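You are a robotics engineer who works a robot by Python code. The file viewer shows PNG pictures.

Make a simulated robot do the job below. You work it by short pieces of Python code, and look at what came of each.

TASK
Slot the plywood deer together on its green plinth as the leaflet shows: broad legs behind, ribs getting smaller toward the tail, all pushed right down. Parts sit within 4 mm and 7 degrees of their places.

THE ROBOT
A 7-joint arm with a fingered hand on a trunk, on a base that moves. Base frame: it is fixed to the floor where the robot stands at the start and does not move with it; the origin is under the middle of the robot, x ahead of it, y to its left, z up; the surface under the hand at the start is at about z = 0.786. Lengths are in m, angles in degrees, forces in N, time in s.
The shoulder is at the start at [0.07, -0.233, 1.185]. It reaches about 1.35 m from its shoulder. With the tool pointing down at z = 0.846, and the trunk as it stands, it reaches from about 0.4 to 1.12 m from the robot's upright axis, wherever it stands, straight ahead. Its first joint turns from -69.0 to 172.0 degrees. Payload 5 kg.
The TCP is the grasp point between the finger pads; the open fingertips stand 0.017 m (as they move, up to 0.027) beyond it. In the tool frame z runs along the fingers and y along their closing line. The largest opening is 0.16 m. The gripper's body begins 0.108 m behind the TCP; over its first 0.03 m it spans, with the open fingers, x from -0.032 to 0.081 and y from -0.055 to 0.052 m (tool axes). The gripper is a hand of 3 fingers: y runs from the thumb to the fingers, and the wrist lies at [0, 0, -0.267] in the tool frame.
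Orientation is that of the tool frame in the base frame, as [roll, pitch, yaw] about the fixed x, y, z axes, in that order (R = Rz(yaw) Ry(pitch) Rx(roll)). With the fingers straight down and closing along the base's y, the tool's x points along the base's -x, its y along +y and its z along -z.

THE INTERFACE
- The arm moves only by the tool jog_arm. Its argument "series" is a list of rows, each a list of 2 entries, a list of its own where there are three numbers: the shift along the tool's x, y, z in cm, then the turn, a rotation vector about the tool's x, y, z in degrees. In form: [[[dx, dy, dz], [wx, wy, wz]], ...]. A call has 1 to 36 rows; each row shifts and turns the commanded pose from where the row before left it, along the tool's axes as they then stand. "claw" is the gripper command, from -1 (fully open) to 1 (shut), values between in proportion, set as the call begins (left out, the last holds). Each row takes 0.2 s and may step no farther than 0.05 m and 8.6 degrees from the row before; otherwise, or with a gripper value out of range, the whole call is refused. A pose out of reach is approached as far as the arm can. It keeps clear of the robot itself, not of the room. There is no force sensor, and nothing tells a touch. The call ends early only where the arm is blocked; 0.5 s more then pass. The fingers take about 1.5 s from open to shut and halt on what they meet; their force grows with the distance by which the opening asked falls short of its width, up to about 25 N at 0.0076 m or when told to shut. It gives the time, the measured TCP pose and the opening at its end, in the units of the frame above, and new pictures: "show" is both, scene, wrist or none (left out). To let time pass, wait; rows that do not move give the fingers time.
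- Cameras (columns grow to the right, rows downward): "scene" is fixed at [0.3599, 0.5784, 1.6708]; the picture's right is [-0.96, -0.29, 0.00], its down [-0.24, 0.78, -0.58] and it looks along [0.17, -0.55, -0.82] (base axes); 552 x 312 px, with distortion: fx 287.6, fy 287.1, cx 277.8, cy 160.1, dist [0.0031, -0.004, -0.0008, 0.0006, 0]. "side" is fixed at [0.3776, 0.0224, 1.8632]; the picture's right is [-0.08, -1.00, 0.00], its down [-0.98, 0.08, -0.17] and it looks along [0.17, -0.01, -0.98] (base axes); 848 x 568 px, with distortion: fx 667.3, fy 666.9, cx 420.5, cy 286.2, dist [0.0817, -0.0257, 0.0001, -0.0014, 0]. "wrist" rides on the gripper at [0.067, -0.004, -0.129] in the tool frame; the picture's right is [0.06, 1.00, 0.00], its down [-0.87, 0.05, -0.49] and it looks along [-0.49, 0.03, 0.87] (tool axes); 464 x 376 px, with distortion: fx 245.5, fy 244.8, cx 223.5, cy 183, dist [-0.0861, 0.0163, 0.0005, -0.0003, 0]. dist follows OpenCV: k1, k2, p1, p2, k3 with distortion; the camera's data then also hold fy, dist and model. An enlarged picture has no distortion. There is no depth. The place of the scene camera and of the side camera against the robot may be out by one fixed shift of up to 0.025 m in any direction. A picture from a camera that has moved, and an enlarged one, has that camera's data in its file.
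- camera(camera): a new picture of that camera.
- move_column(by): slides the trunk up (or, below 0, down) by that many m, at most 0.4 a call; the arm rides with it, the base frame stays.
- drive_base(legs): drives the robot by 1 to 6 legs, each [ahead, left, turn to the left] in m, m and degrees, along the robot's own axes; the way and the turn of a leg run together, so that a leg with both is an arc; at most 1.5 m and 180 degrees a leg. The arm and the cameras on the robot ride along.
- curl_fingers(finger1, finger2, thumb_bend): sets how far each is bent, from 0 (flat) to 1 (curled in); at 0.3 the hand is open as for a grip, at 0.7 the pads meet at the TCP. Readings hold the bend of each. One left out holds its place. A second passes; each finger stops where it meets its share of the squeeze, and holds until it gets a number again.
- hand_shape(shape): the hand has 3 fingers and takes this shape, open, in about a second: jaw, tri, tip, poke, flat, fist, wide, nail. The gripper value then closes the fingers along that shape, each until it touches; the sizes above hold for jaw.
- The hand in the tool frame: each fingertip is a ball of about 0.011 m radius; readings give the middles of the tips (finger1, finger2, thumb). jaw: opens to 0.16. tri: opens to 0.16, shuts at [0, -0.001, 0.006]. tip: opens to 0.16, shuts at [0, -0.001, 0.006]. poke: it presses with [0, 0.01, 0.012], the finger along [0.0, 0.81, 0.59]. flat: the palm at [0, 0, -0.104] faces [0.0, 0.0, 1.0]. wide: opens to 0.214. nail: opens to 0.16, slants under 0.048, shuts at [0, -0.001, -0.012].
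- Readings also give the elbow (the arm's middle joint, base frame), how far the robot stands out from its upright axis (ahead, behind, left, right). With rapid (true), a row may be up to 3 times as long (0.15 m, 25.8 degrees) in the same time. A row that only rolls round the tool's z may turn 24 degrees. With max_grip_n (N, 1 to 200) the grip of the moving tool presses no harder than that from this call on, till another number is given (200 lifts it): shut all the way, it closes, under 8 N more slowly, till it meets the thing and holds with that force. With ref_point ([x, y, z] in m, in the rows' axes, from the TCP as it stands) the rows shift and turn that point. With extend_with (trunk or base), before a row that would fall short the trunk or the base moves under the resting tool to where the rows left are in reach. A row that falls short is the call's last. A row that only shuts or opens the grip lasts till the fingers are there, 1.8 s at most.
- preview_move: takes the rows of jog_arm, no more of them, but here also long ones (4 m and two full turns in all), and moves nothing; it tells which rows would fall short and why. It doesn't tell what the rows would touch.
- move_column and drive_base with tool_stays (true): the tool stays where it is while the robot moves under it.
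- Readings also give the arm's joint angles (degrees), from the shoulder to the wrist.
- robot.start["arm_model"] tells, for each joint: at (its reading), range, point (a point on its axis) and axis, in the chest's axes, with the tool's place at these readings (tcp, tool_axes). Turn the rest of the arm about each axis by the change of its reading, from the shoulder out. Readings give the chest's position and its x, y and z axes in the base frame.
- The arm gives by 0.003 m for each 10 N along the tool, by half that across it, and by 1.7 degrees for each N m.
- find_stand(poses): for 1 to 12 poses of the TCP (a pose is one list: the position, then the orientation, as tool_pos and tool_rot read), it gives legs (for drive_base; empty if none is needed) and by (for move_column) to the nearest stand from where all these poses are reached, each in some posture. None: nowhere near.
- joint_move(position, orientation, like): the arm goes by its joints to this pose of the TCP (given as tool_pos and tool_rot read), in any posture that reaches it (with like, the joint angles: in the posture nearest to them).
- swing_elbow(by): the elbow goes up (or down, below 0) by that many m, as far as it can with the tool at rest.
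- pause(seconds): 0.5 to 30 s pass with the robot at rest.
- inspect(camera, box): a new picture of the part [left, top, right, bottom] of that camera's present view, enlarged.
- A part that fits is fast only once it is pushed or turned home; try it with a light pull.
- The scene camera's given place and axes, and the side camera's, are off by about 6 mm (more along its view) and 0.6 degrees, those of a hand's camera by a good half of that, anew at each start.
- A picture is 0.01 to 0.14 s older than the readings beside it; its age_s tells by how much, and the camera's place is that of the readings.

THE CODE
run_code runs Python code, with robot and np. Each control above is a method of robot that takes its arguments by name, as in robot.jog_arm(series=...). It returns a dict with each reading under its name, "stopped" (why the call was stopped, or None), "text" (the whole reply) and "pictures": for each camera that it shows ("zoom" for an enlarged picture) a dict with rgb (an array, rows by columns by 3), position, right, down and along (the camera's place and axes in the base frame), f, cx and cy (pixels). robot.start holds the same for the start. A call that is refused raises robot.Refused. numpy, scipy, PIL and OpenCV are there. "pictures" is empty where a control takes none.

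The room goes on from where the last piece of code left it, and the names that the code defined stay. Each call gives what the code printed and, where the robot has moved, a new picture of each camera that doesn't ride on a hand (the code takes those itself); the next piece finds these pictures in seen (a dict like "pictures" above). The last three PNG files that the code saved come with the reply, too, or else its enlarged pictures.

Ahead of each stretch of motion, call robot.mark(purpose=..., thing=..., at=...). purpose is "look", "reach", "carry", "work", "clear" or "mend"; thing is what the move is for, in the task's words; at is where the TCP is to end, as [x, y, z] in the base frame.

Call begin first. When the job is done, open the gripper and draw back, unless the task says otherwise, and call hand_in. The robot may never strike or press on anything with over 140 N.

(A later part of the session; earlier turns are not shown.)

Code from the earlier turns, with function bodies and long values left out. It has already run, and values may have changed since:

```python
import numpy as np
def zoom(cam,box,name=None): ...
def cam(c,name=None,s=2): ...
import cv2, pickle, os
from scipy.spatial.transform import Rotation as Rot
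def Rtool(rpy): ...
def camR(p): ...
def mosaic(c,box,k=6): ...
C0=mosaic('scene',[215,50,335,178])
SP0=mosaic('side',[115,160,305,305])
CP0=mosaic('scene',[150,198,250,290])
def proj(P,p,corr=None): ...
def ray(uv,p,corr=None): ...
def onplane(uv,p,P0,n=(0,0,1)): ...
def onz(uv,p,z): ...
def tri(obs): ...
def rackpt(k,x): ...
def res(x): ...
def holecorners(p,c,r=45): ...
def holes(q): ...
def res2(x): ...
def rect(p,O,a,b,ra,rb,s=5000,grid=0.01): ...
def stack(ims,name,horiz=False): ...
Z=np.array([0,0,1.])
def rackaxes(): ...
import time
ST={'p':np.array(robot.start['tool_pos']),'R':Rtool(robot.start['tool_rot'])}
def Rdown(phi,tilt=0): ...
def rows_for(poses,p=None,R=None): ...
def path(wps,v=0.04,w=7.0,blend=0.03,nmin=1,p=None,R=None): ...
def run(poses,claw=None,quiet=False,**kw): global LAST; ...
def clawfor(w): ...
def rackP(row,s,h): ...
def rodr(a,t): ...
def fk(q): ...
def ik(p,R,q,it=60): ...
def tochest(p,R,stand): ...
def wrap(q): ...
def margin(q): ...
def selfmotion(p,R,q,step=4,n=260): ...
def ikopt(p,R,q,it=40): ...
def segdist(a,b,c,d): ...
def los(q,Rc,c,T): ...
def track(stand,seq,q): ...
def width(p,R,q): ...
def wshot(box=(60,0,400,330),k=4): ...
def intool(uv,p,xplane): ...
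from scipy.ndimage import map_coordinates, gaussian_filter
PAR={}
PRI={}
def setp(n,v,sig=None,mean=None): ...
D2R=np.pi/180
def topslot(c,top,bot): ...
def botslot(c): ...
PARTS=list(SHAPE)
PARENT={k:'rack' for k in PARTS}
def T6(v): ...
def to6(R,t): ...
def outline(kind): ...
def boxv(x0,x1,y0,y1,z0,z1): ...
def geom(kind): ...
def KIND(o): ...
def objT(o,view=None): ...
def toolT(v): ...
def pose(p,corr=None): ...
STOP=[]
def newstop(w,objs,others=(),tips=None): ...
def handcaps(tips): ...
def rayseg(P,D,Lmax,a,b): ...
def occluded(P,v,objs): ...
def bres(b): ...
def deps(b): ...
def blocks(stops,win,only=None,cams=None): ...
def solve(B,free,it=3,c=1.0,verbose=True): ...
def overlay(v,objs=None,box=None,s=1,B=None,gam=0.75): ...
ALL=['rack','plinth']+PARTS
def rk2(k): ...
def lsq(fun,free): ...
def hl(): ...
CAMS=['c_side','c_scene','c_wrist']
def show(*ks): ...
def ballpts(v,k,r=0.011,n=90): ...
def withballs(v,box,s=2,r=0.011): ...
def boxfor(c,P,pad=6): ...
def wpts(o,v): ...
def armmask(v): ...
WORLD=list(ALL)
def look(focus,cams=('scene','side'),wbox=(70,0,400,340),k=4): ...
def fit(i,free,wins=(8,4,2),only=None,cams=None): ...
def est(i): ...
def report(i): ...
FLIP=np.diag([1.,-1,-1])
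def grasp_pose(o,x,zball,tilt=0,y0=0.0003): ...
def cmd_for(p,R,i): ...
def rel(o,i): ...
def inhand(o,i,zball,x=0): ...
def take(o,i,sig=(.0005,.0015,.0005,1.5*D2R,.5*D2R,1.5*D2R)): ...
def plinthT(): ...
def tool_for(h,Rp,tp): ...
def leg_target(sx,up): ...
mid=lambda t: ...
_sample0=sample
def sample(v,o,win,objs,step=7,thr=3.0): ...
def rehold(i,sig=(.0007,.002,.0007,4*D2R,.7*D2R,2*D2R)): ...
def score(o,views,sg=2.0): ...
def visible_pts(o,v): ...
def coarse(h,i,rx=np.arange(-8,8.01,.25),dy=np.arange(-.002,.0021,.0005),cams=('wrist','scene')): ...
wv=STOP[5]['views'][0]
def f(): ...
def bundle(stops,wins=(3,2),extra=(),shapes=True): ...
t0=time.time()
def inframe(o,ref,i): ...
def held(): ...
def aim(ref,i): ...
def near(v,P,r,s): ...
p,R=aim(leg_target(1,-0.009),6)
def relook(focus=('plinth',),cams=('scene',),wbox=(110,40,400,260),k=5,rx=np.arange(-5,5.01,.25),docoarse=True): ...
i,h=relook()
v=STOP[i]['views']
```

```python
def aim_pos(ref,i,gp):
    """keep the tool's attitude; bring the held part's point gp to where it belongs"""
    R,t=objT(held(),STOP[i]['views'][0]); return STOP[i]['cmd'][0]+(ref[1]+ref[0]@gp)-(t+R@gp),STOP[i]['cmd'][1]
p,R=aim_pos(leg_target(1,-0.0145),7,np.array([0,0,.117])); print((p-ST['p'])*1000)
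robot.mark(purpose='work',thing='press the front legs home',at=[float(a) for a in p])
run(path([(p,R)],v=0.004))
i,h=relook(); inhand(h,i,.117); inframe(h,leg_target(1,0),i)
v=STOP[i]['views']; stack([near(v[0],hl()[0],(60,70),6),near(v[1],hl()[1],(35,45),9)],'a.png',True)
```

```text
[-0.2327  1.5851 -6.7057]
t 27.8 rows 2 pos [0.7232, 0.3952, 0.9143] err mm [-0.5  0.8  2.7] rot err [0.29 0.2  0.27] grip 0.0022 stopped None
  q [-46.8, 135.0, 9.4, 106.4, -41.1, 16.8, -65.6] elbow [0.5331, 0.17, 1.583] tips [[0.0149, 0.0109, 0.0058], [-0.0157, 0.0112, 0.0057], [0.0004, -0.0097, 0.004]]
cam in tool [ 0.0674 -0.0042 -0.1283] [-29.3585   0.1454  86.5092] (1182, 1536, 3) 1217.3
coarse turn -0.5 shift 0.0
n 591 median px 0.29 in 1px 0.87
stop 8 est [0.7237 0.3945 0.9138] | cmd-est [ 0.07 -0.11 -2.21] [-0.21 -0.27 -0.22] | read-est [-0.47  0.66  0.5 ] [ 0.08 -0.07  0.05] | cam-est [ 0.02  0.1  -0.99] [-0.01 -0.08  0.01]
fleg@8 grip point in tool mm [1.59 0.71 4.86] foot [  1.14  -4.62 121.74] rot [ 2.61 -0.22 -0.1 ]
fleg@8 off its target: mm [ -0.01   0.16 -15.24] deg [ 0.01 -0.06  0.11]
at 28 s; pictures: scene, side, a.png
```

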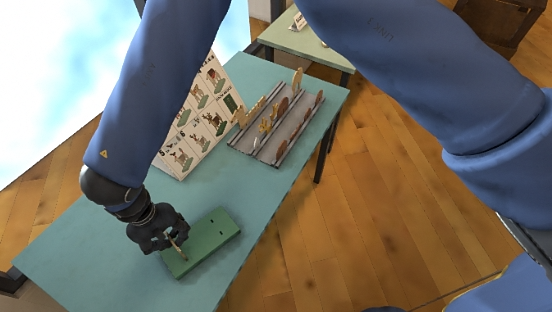

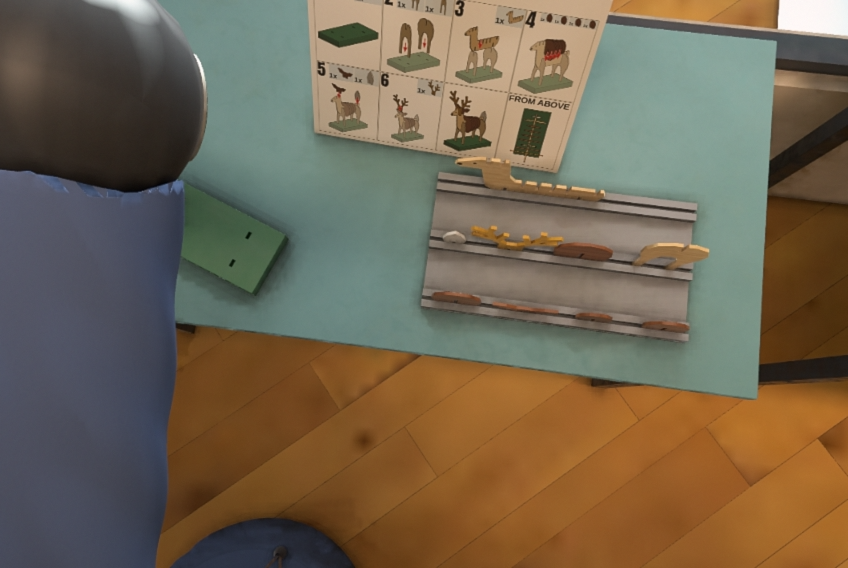

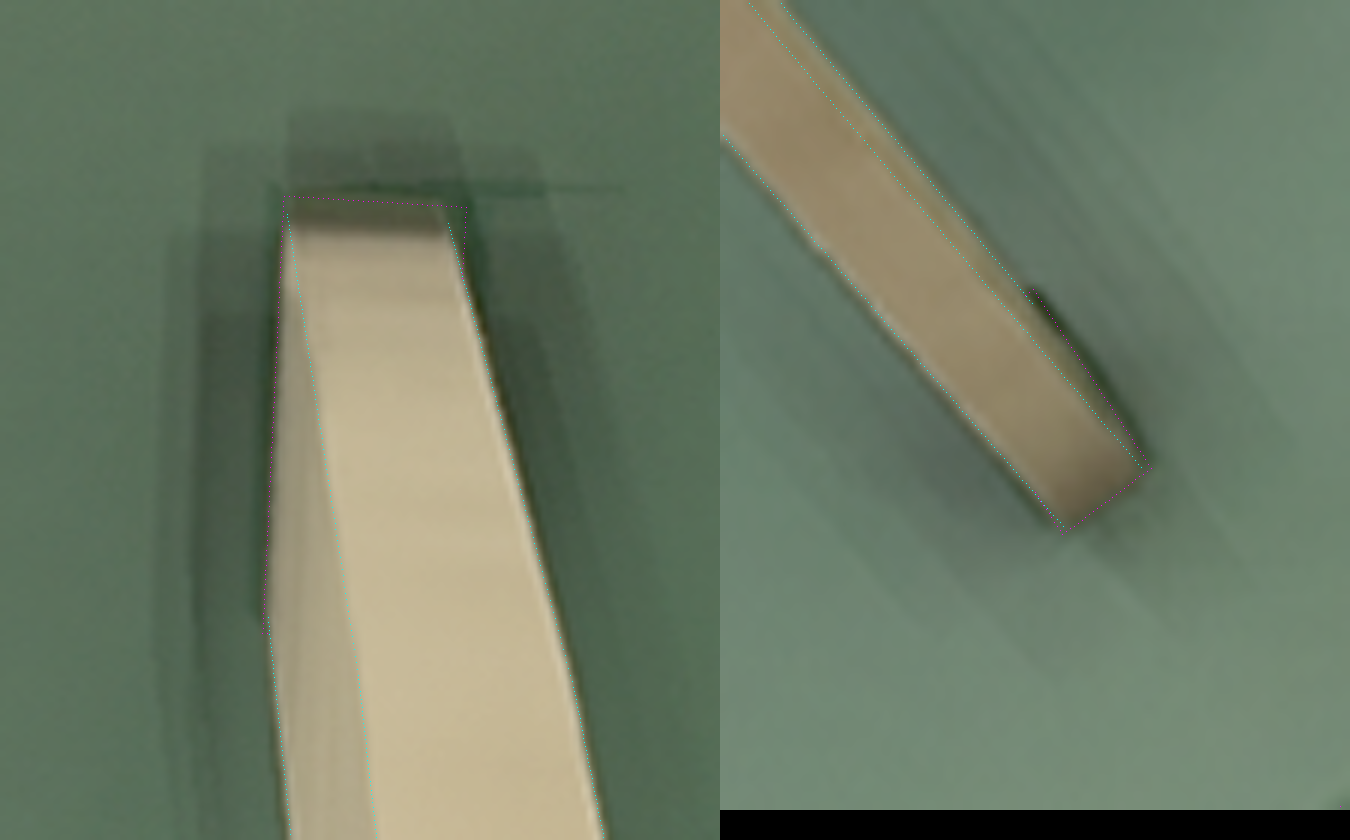

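```python
p,R=aim_pos(leg_target(1,-0.0215),8,np.array([0,0,.117])); print((p-ST['p'])*1000)
run(path([(p,R)],v=0.004))
i,h=relook(); inhand(h,i,.117); inframe(h,leg_target(1,0),i)
v=STOP[i]['views']; stack([near(v[0],hl()[0],(60,70),6),near(v[1],hl()[1],(35,45),9)],'a.png',True)
print(tri([(SP0,(836,819)),(CP0,(1092/2,418/2))]))
```

```text
[ 0.0358 -0.1835 -6.2567]
t 28.4 rows 2 pos [0.7229, 0.3955, 0.9115] err mm [-0.9  1.3  6.2] rot err [0.24 0.11 0.27] grip 0.0023 stopped None
  q [-47.2, 135.0, 9.5, 106.2, -40.9, 16.7, -65.6] elbow [0.5336, 0.1734, 1.5811] tips [[0.0149, 0.0109, 0.0058], [-0.0157, 0.0112, 0.0057], [0.0004, -0.0097, 0.004]]
cam in tool [ 0.0673 -0.0053 -0.1298] [-29.4925  -0.1184  86.4031] (1182, 1536, 3) 1217.3
coarse turn -0.25 shift 0.0
n 589 median px 0.23 in 1px 0.93
stop 9 est [0.7238 0.395  0.9116] | cmd-est [ 0.01 -0.8  -6.31] [-0.25 -0.14 -0.31] | read-est [-0.87  0.46 -0.13] [-0.01 -0.03 -0.04] | cam-est [ 0.17  1.54 -0.01] [ 0.2  -0.04  0.02]
fleg@9 grip point in tool mm [1.75 0.74 4.41] foot [  1.37  -4.07 121.31] rot [ 2.35 -0.18 -0.06]
fleg@9 off its target: mm [  0.22   0.31 -16.95] deg [-0.15 -0.19  0.16]
(array([0.5841, 0.2729, 0.7791]), [array([0. , 0.1]), array([-0.1, -0. ])])
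at 28 s; pictures: scene, side, a.png
```

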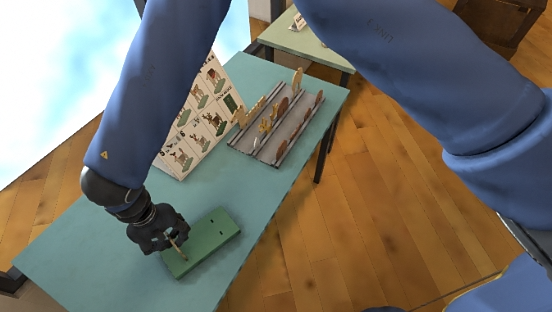

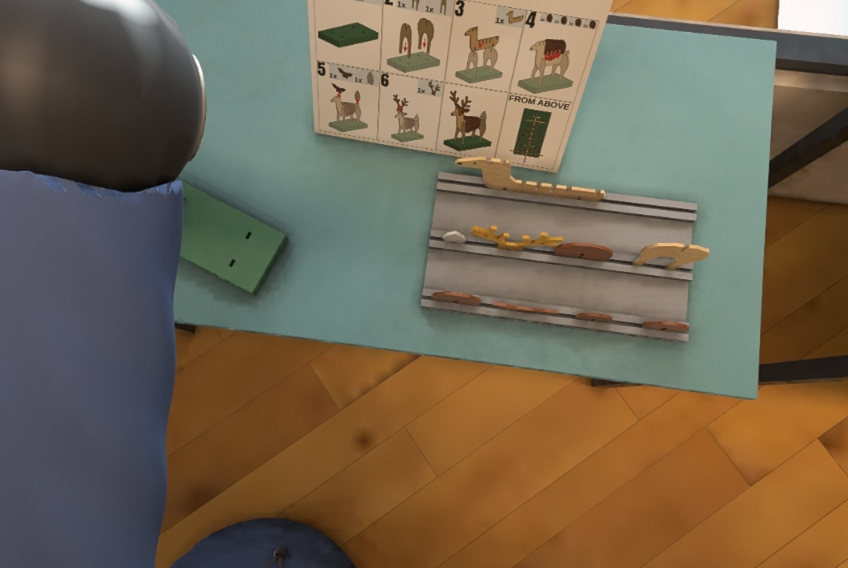

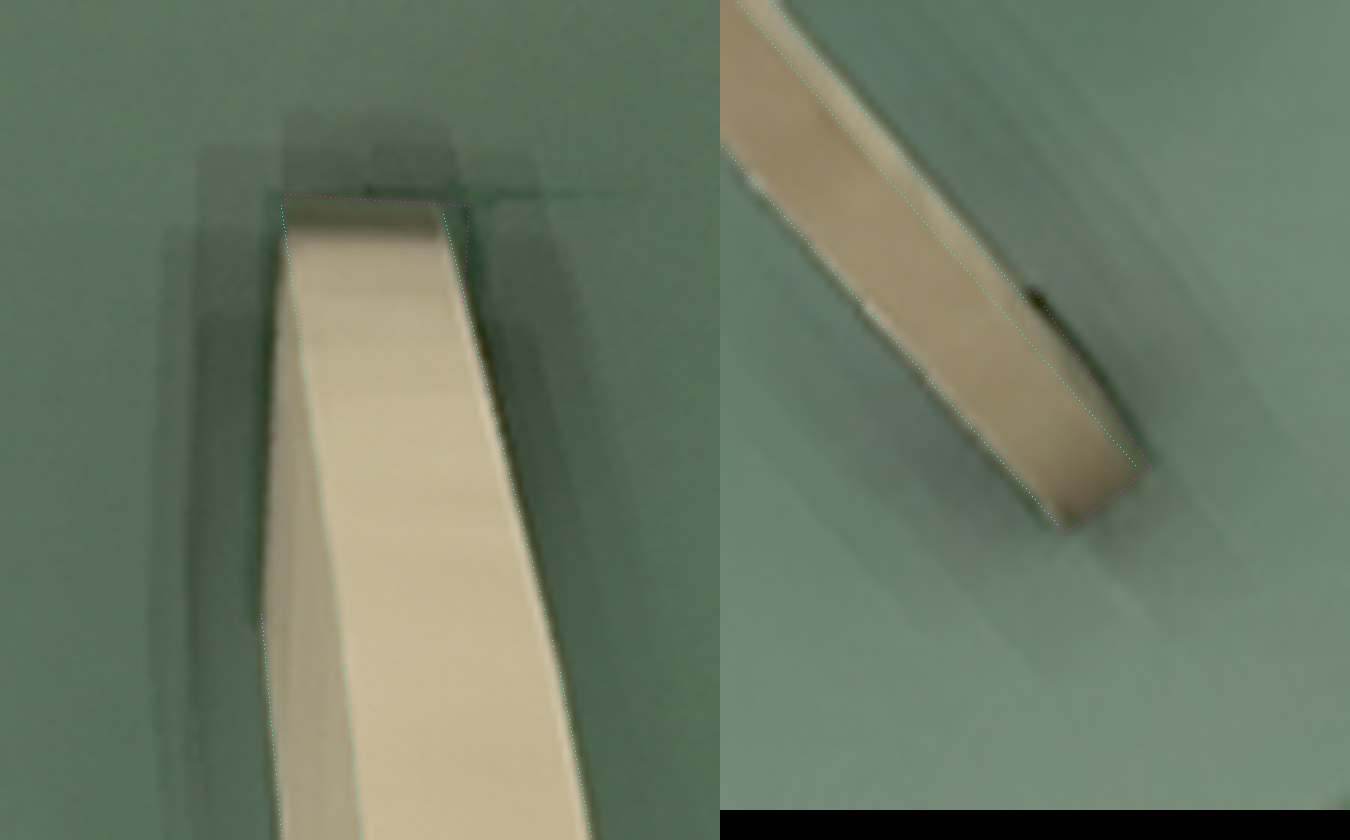

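```python
R_,t_=plinthT()
stack([rect(CP0,hl()[k],R_[:,1],R_[:,0],(-.01,.01),(-.005,.005),s=30000,grid=.002) for k in (1,3)],'b.png',True)
print('view slope',[np.round((R_.T@(pose(CP0)[0]-hl()[k])),3) for k in(1,3)])
robot.mark(purpose='work',thing='light pull on the front legs',at=[float(a) for a in ST['p']+Z*.006])
run(path([(ST['p']+Z*.0065+np.array([0,.0003,0]),None)],v=0.005))
i,h=relook(); inhand(h,i,.117); inframe(h,leg_target(1,0),i)
v=STOP[i]['views']; stack([near(v[0],hl()[0],(60,70),6),overlay(v[1],s=1.4)],'a.png',True)
```

```text
view slope [array([-0.041,  0.367,  0.869]), array([0.083, 0.367, 0.869])]
t 29.3 rows 2 pos [0.7229, 0.3949, 0.9144] err mm [-0.9  0.4  2.6] rot err [0.24 0.11 0.27] grip 0.0022 stopped None
  q [-46.7, 135.0, 9.4, 106.5, -41.1, 16.8, -65.6] elbow [0.5343, 0.1681, 1.5826] tips [[0.0149, 0.0109, 0.0058], [-0.0157, 0.0112, 0.0057], [0.0004, -0.0097, 0.004]]
cam in tool [ 0.0674 -0.0034 -0.1293] [-29.5397   0.0012  86.4552] (1182, 1536, 3) 1217.3
coarse turn 0.0 shift 0.0
n 592 median px 0.24 in 1px 0.94
stop 10 est [0.7231 0.3951 0.9138] | cmd-est [ 0.65 -0.57 -2.02] [-0.28 -0.12 -0.3 ] | read-est [-0.22 -0.21  0.55] [-0.04 -0.01 -0.02] | cam-est [-0.38 -0.96  0.34] [ 0.08  0.07 -0.01]
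fleg@10 grip point in tool mm [1.66 0.68 4.74] foot [  1.81  -4.35 121.64] rot [2.46 0.07 0.03]
fleg@10 off its target: mm [  0.09   0.37 -15.07] deg [-0.   -0.44  0.05]
at 29 s; pictures: scene, side, b.png, a.png
```

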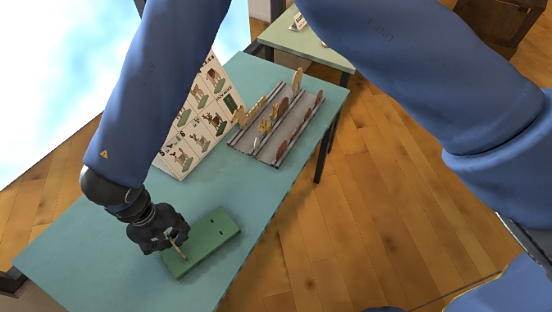

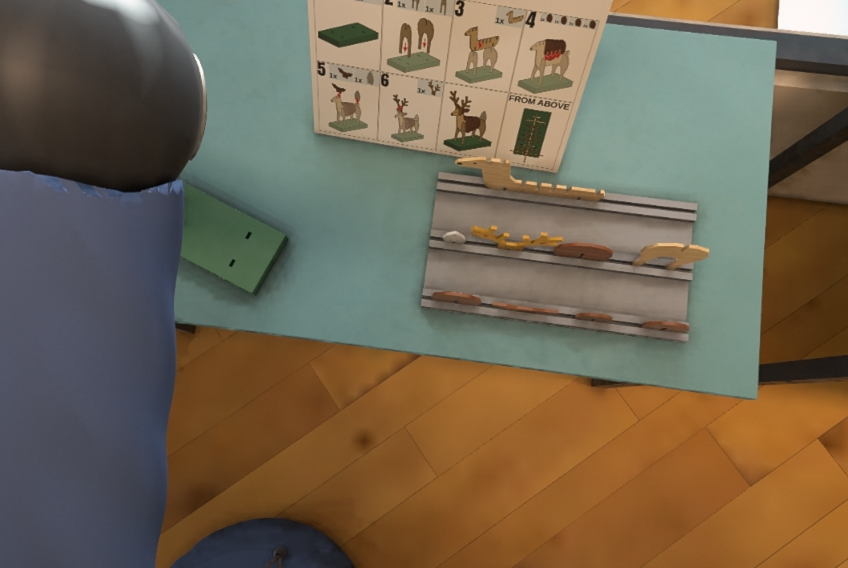

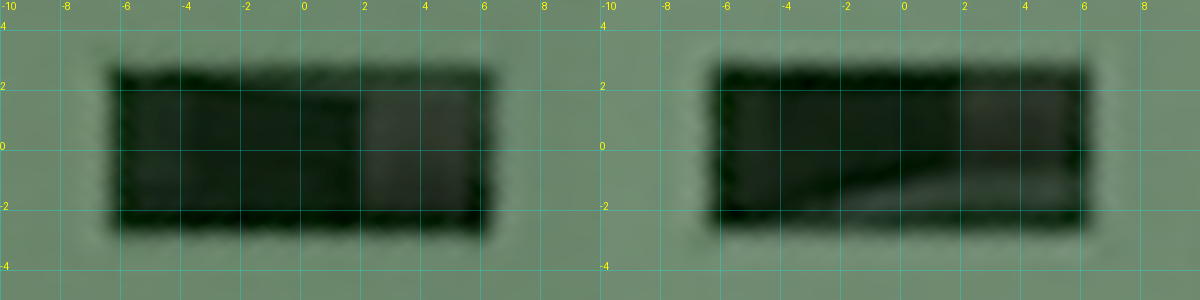

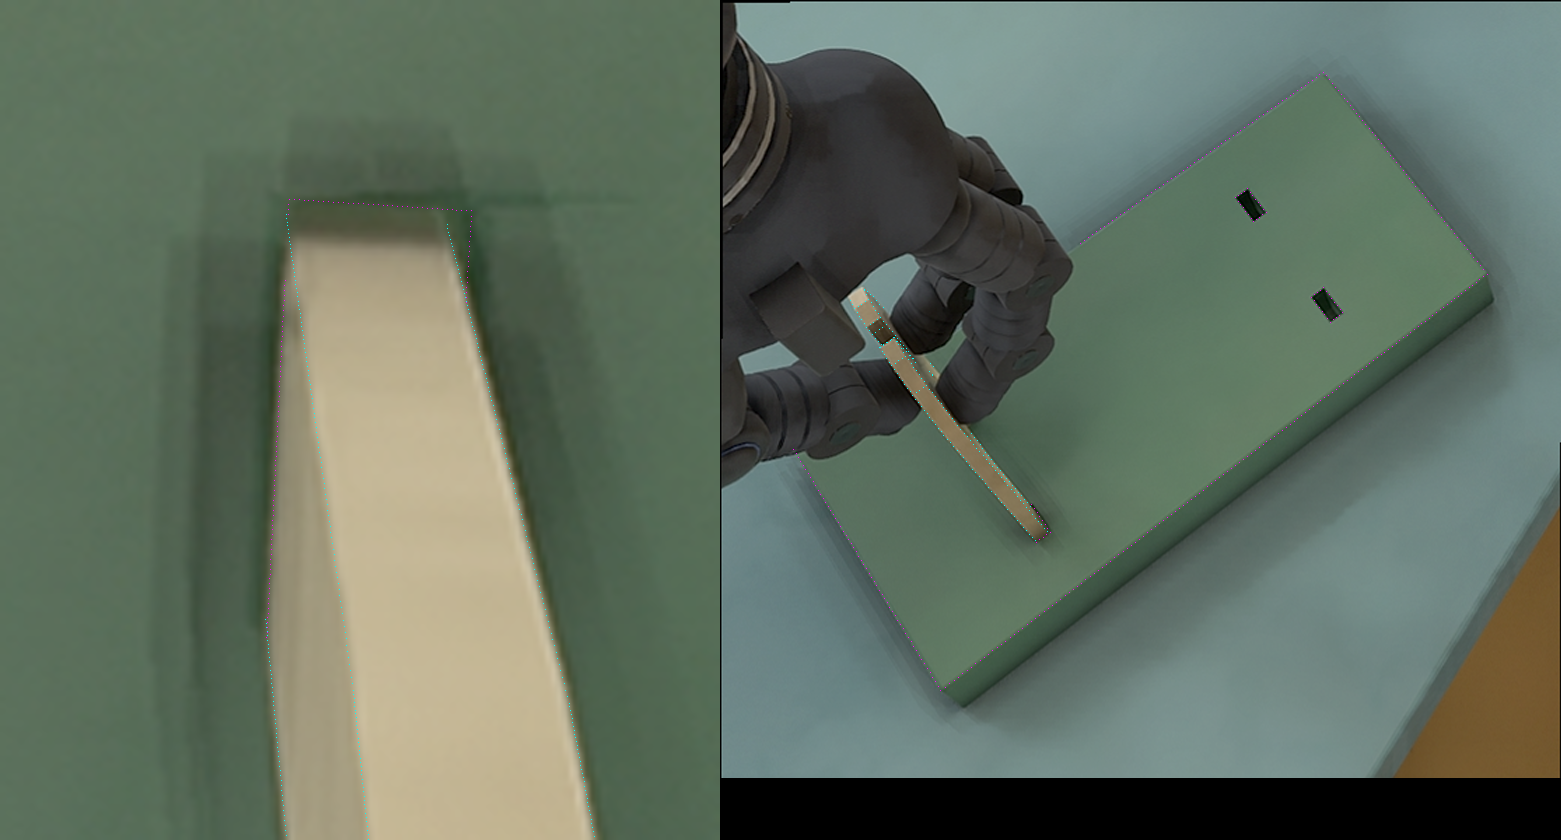

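```python
Rk,tk=T6(PAR['rack'])
a=rect(C0,tk-Rk[:,0]*PAR['sh_rack'][0]/2,-Rk[:,1],Z,(-.025,.025),(-.022,.004),s=16000,grid=.002)
b=rect(C0,tk-Rk[:,0]*PAR['sh_rack'][0]/2,-Rk[:,1],Z,(.075,.125),(-.022,.004),s=16000,grid=.002)
R_,t_=plinthT()
c=rect(CP0,t_+R_[:,1]*.055,-R_[:,0],Z,(-.125,-.075),(-.032,.004),s=16000,grid=.002)
d=rect(SP0,t_-R_[:,0]*.115,-R_[:,1],Z,(.02,.07),(-.032,.004),s=16000,grid=.002)
stack([stack([a,b],None,True),stack([c,d],None,True)],'a.png')
ims=[]
for k in(5,6):
    v=STOP[k]['views'][1]; R,t=objT('fleg@%d'%k,v); ims.append(rect(v,t-R[:,0]*.032,-R[:,1],R[:,2],(-.008,.008),(-.008,.02),s=25000,grid=.002))
    v=STOP[k]['views'][0]; ims.append(rect(v,t+R[:,0]*.032,R[:,1],R[:,2],(-.008,.008),(-.008,.02),s=25000,grid=.002))
stack(ims,'b.png',True)
p=zoom('side',[380,25,460,80],'c.png')
```

```text
at 29 s; pictures: a.png, b.png, c.png
```

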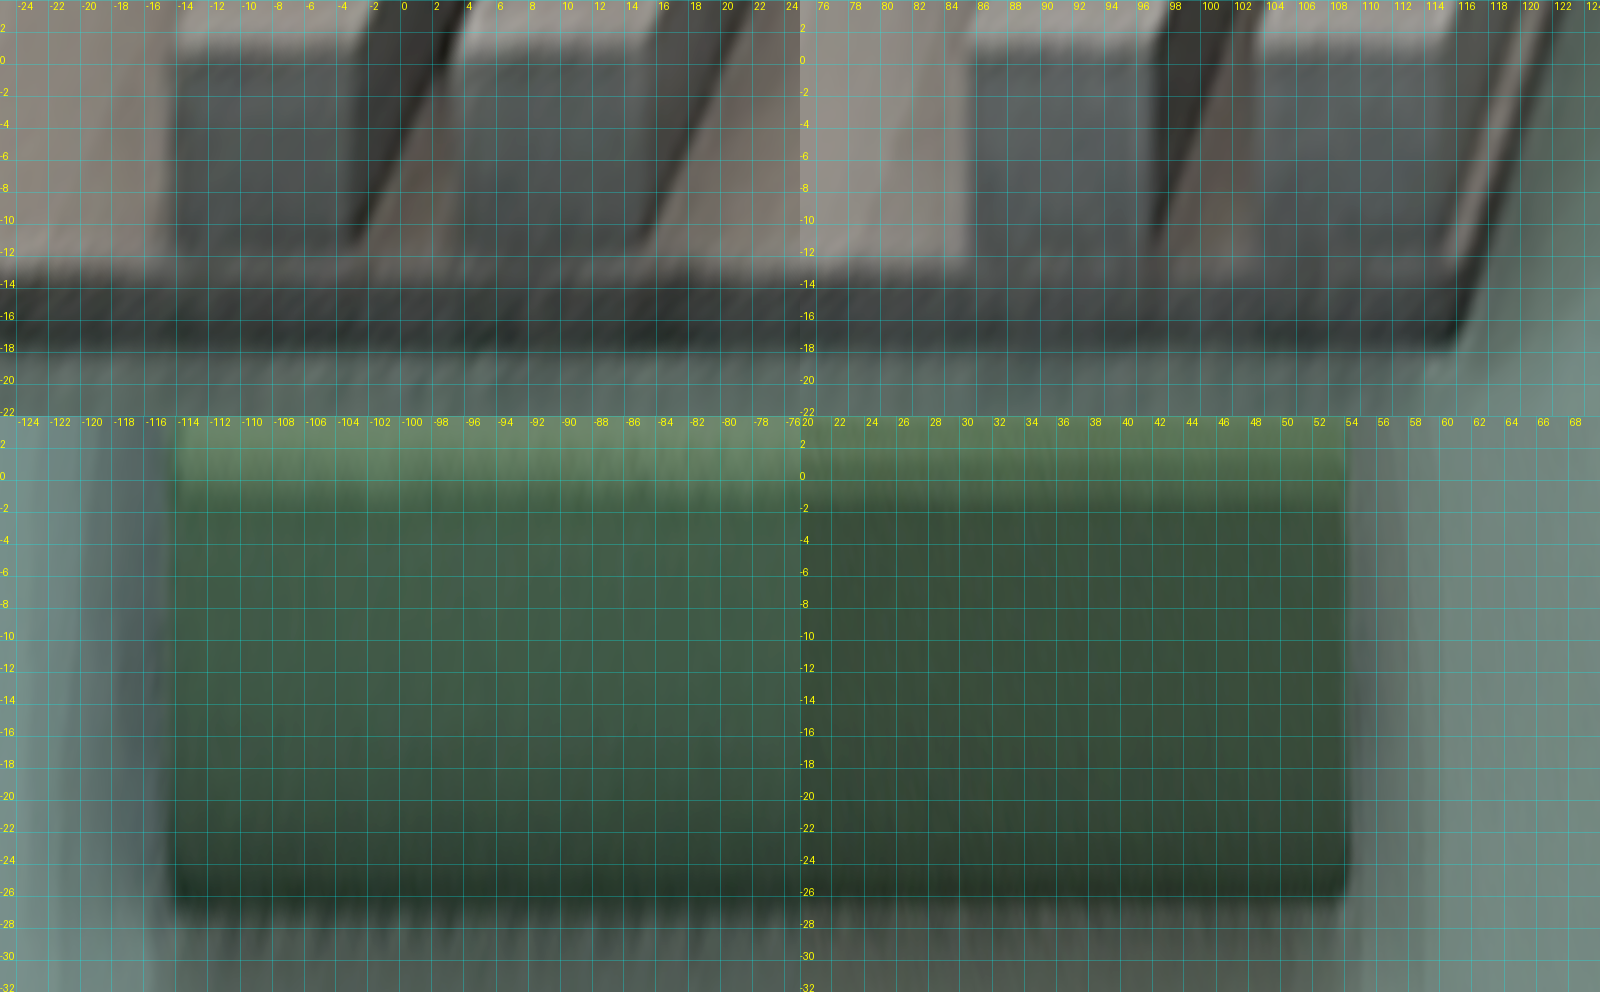

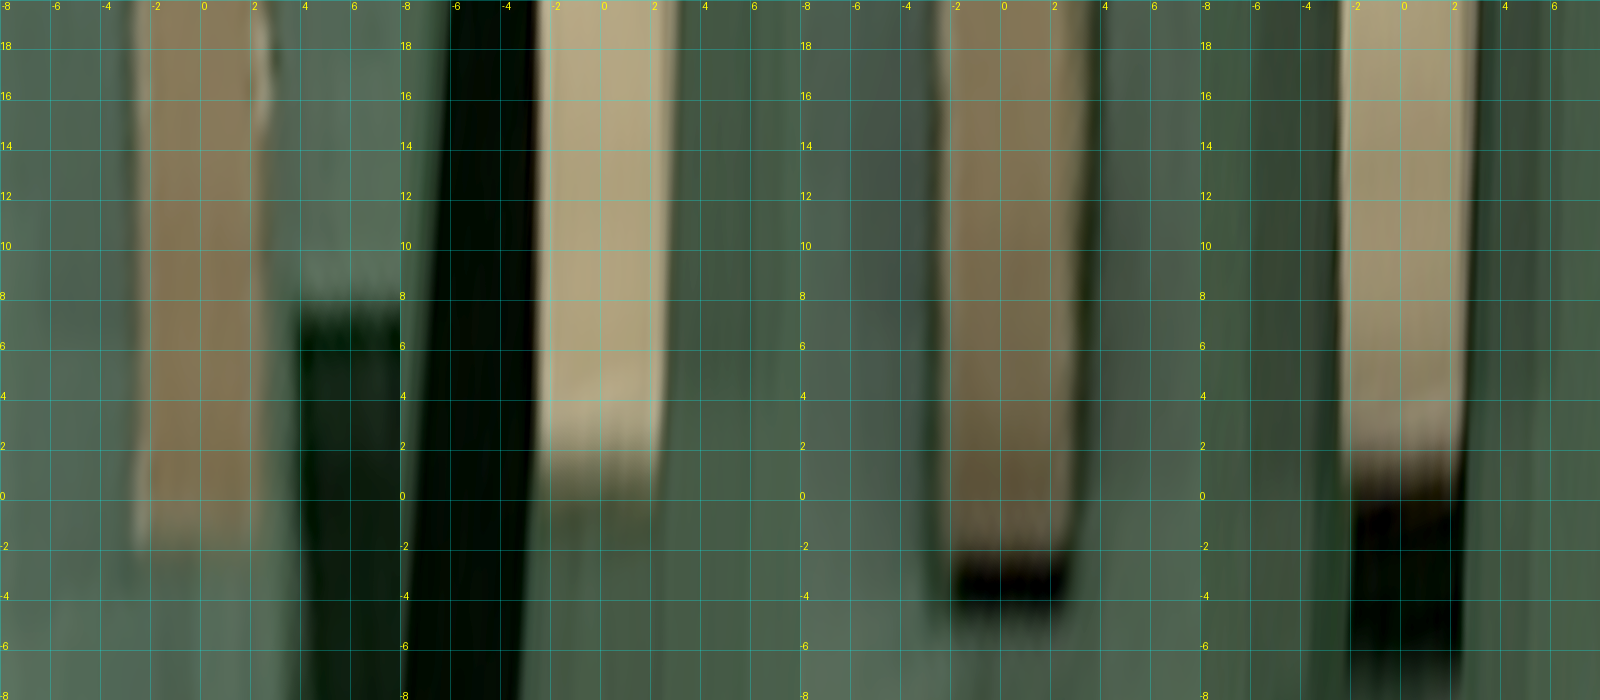

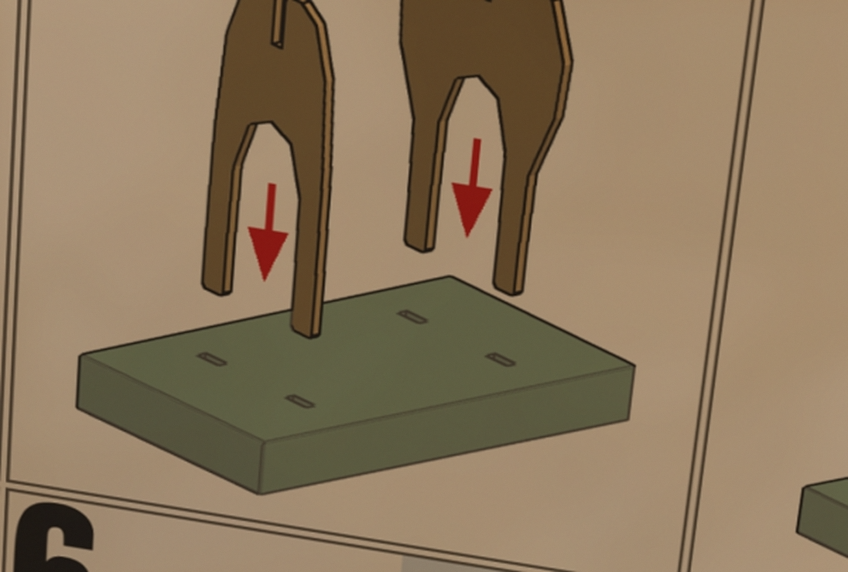

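```python
p,R=aim_pos(leg_target(1,-0.0225),10,np.array([0,0,.117])); print((p-ST['p'])*1000)
robot.mark(purpose='work',thing='press the front legs home',at=[float(a) for a in p])
run(path([(p,R)],v=0.006))
i,h=relook(); inhand(h,i,.117); inframe(h,leg_target(1,0),i)
# model bottoms 2.5 mm lower
for k in PARTS:
    s_=PAR['sh_'+k].reshape(-1,2).copy(); m=PRI['sh_'+k][0].reshape(-1,2).copy(); low=m[:,1]<0.0035; s_[low,1]=m[low,1]=m[low,1]-0.0025; s_[low,0]=m[low,0]
    sg=np.full(m.shape,.0007); sg[low,1]=.0012; setp('sh_'+k,s_.ravel(),sg.ravel(),mean=m.ravel())
PAR['sh_plinth'][2]=.026; PRI['sh_plinth'][0][2]=.026; PAR['sh_rack'][4]=.0125; PRI['sh_rack'][0][4]=.0125
```

```text
[ 0.4892 -0.7567 -7.4227]
t 29.9 rows 2 pos [0.7232, 0.3957, 0.9115] err mm [-1.1  1.9  7.1] rot err [0.24 0.11 0.27] grip 0.0023 stopped None
  q [-47.2, 135.0, 9.4, 106.2, -40.8, 16.7, -65.7] elbow [0.537, 0.1744, 1.5826] tips [[0.0149, 0.0109, 0.0058], [-0.0158, 0.0104, 0.0045], [0.0004, -0.0097, 0.004]]
cam in tool [ 0.0678 -0.0038 -0.1283] [-29.4731  -0.0265  86.4408] (1182, 1536, 3) 1217.3
coarse turn 0.0 shift 0.0
n 593 median px 0.22 in 1px 0.93
stop 11 est [0.7238 0.3952 0.9115] | cmd-est [ 0.44 -1.37 -7.1 ] [-0.27 -0.12 -0.3 ] | read-est [-0.63  0.55 -0.01] [-0.03 -0.01 -0.03] | cam-est [-0.03 -0.14 -1.3 ] [ 0.09  0.   -0.  ]
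fleg@11 grip point in tool mm [1.75 0.73 4.26] foot [  1.36  -3.94 121.16] rot [ 2.29 -0.19  0.07]
fleg@11 off its target: mm [  0.22   0.37 -16.93] deg [-0.19 -0.19  0.01]
at 30 s; pictures: scene, side, 322_zoom.png, 323_zoom.png, 324_zoom.png
```

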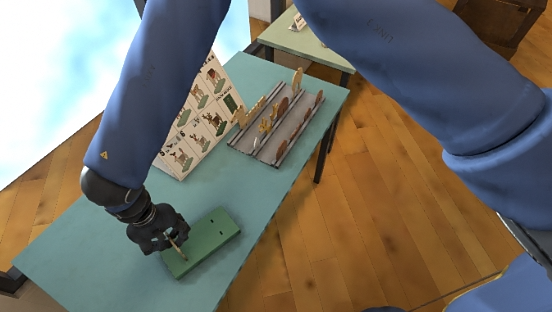

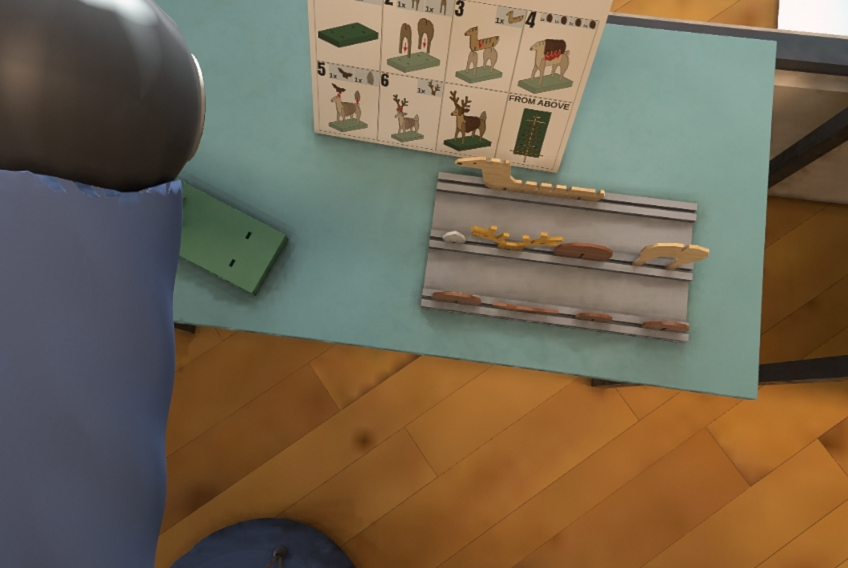

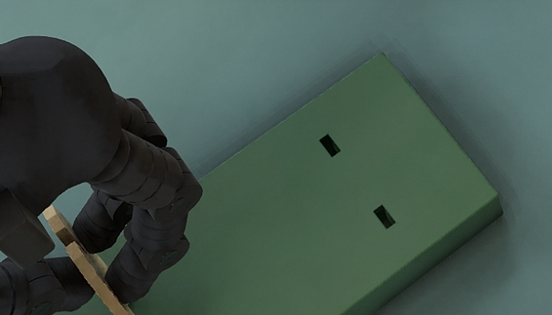

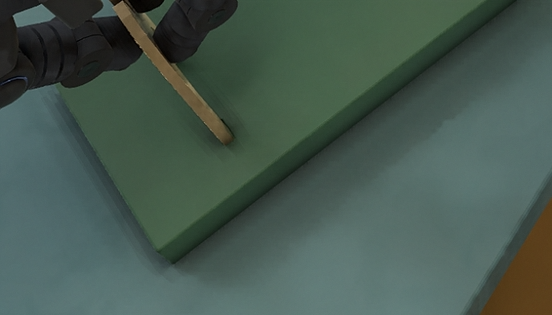

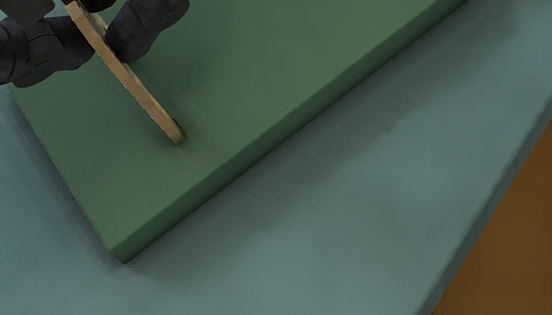

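```python
OFF={'rack':np.array([-.0002,-.0013,-.0026]),'plinth':np.array([.0003,-.0010,-.0015])}
OFFR={'rack':Rot.from_rotvec([-.15,0,.05],degrees=True).as_matrix(),'plinth':Rot.from_rotvec([-.22,-.18,-.05],degrees=True).as_matrix()}
def cmd_at(p,R,where): return p+OFF[where],OFFR[where]@R
def slerp(R0,R1,t): return Rot.from_rotvec(Rot.from_matrix(R1@R0.T).as_rotvec()*t).as_matrix()@R0
def put(i,sig=(.0005,.0005,.0005,2*D2R,1*D2R,1*D2R),name=None):
    """the held part now stands on the plinth"""
    h=held(); R,t=objT(h,STOP[i]['views'][0]); Rp,tp=plinthT(); n=KIND(h)+'@p%d'%i; PARENT[n]='plinth'; setp(n,to6(Rp.T@R,Rp.T@(t-tp)),sig); WORLD[WORLD.index(h)]=n; return n
def cur(kind): return [o for o in WORLD if KIND(o)==kind][0]
def transit(p,R,zup,zover,p0=None,R0=None,drop=0.06,v=0.047):
    p0=ST['p'] if p0 is None else p0; R0=ST['R'] if R0 is None else R0
    up=np.r_[p0[:2],zup]; ov=np.r_[p[:2],zover]
    return path([(up,R0),(up+(ov-up)*.5,slerp(R0,R,.5)),(ov,R),(p,R)],v=v,blend=0.05,p=p0,R=R0)
def ok(ps):
    t=robot.preview_move(series=rows_for(ps))['text']
    if not t.startswith('every'): print(t)
    return t.startswith('every')
put(11)
g,Rg=grasp_pose('rleg',0,.117,y0=.0007); p,R=cmd_at(g+Z*.018,Rg,'rack')
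rel0=[(ST['p']+Z*.003,ST['R']),(ST['p']+Z*.006,ST['R'])]
away=path([(np.r_[ST['p'][:2],0.985],None)],v=0.035,p=rel0[-1][0])
ps=rel0+transit(p,R,1.02,1.02,p0=rel0[-1][0])
print(len(ps)); print(np.round(np.array([a for a,_ in ps]),3).T)
if ok(ps):
    robot.mark(purpose='reach',thing='rear (broad) legs',at=[float(a) for a in g])
    run(ps,claw=clawfor(.032))
    i=look(['rleg',cur('fleg')],cams=('scene',)); 
    v=mosaic('side',boxfor('side',np.r_[wpts('plinth',None),wpts(cur('fleg'),None)],10)); v['stop']=i; v['mask']=armmask(v); STOP[i]['views'].append(v)
    fit(i,['adj%d'%i,cur('fleg')],wins=(12,8,5,3,2)); report(i); inhand('rleg',i,.117); inframe(cur('fleg'),leg_target(1,-.017),i)
    v=STOP[i]['views']; stack([withballs(v[0],(380,200,1000,1000),s=1),overlay(v[2],s=1)],'a.png',True)
```

```text
24
[[ 0.724  0.724  0.724  0.724  0.72   0.712  0.703  0.695  0.686  0.677  0.668  0.66   0.651  0.642  0.634  0.625  0.616  0.607  0.599  0.59   0.581  0.578
   0.578  0.578]
 [ 0.394  0.394  0.394  0.394  0.373  0.329  0.283  0.237  0.191  0.145  0.099  0.053  0.007 -0.039 -0.085 -0.131 -0.177 -0.223 -0.269 -0.315 -0.36  -0.379
  -0.379 -0.379]
 [ 0.907  0.91   0.929  0.967  1.005  1.018  1.02   1.02   1.02   1.02   1.02   1.02   1.02   1.02   1.02   1.02   1.02   1.02   1.02   1.02   1.013  0.973
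   0.942  0.926]]
t 35.8 rows 24 pos [0.5778, -0.3801, 0.9274] err mm [ 0.  -0.9  1.3] rot err [-0.15  0.12  0.25] grip 0.0334 stopped None
  q [24.9, 118.2, -86.2, 79.1, -35.1, 33.8, -62.6] elbow [0.2626, -0.1644, 1.5436] tips [[0.0154, 0.0256, 0.0057], [-0.0143, 0.0263, 0.0064], [0.0009, -0.0284, 0.005]]
cam in tool [ 0.0667 -0.0034 -0.1296] [-29.365    0.0173  86.4757] (1463, 1431, 3) 969.3
n 3016 median px 0.26 in 1px 0.91
stop 12 est [ 0.578  -0.3798  0.9276] | cmd-est [-0.26  0.69 -1.47] [ 0.13 -0.14 -0.25] | read-est [-0.25 -0.26 -0.16] [-0.03 -0.03 -0.  ] | cam-est [-0.94 -0.07 -0.35] [-0.08 -0.07 -0.01]
rleg grip point in tool mm [-2.04  1.12 22.56] foot [ -2.66   0.95 139.56] rot [ 0.08 -0.3   0.3 ]
fleg@p11 off its target: mm [-0.02 -0.16 -0.16] deg [ 0.04  0.04 -0.08]
at 36 s; pictures: scene, side, a.png
```

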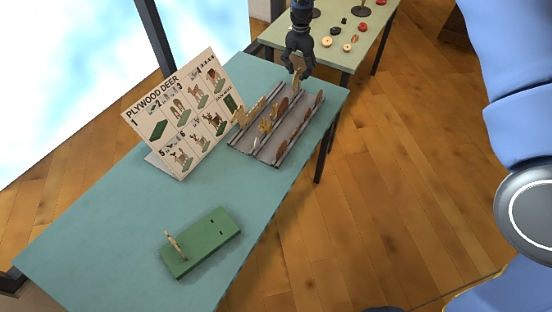

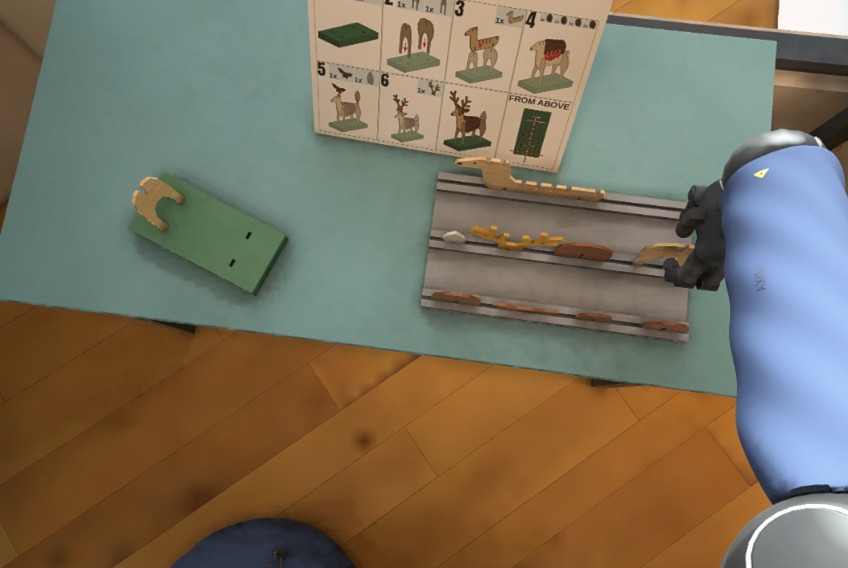

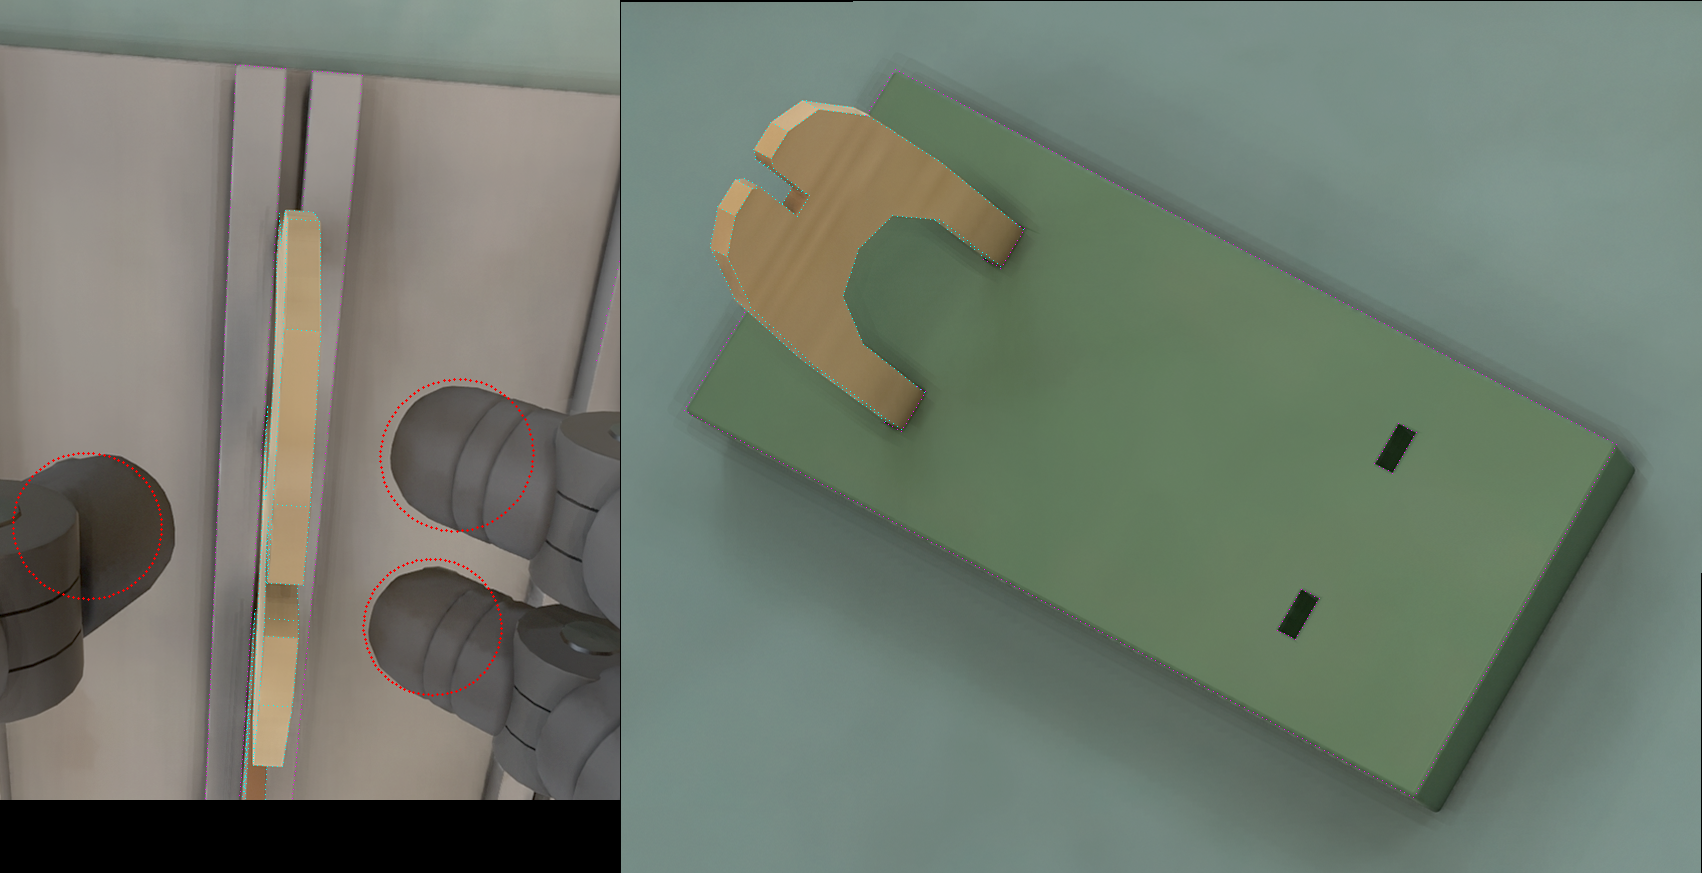

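```python
def wait_rows(n): return [(ST['p'].copy(),ST['R'].copy())]*n
def grab(o,x,zball,i,tilt=0,y0=.0007,narrow=.022,cams=('scene',)):
    g,Rg=grasp_pose(o,x,zball,tilt,y0)
    run(path([cmd_for(g,Rg,i)],v=0.012),claw=clawfor(narrow),quiet=True)
    j=look([o],cams=cams,wbox=(90,0,380,330)); fit(j,['adj%d'%j]); report(j); inhand(o,j,zball,x)
    return j
def shut(o,j,zball,x=0,cams=('scene',),**kw):
    run([],claw=1,**kw); h=take(o,j)
    k=look([h],cams=cams,wbox=(90,0,380,330)); h=rehold(k); coarse(h,k,rx=np.arange(-4,4.01,.25)); fit(k,['adj%d'%k,h]); report(k); inhand(h,k,zball,x)
    return k,h
j=grab('rleg',0,.117,12)
t,M=rel('rleg',j); gp=t+M@FLIP@np.array([0,0,.117])
if abs(gp[1]-.0007)<.0015:
    k,h=shut('rleg',j,.117)
    v=STOP[k]['views']; stack([withballs(v[0],(330,200,800,1000),s=1.2),overlay(v[1],s=2)],'a.png',True)
```

```text
t 36.7 rows 2 pos [0.5783, -0.378, 0.9106] err mm [ 0.6 -0.8  1.4] rot err [-0.2  -0.09  0.05] grip 0.0216 stopped None
cam in tool [ 0.0667 -0.0034 -0.1291] [-29.4528   0.0298  86.4463] (1408, 1255, 3) 970.1
n 1771 median px 0.3 in 1px 0.89
stop 13 est [ 0.5773 -0.3785  0.9111] | cmd-est [ 0.43  1.38 -1.89] [ 0.16  0.1  -0.03] | read-est [ 1.01  0.55 -0.52] [-0.04  0.01  0.01] | cam-est [ 0.37  0.88 -1.08] [-0.   -0.04  0.04]
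rleg grip point in tool mm [-0.82  0.2   6.13] foot [ -0.79   0.7  123.13] rot [-0.25  0.02 -0.21]
t 38.0 rows 1 pos [0.5784, -0.3782, 0.9101] err mm [ 0.7 -1.   0.9] rot err [-0.2  -0.09  0.05] grip 0.0014 stopped None
  q [25.8, 117.1, -87.5, 78.9, -34.0, 33.2, -61.7] elbow [0.2627, -0.1703, 1.5336] tips [[0.0147, 0.0104, 0.0059], [-0.015, 0.0111, 0.0065], [0.0002, -0.0102, 0.0036]]
cam in tool [ 0.0666 -0.0035 -0.1292] [-29.4516   0.0461  86.4489] (1408, 1255, 3) 970.1
coarse turn 0.25 shift 0.0
n 1664 median px 0.28 in 1px 0.9
stop 14 est [ 0.5774 -0.3783  0.9104] | cmd-est [ 0.3   1.16 -1.17] [ 0.1   0.02 -0.06] | read-est [ 0.97  0.13 -0.29] [-0.1  -0.08 -0.01] | cam-est [ 0.4   0.56 -0.76] [-0.06 -0.11  0.01]
rleg@14 grip point in tool mm [-0.47  0.3   4.66] foot [ -0.51  -0.13 121.66] rot [ 0.21 -0.02 -0.07]
at 38 s; pictures: scene, side, a.png
```

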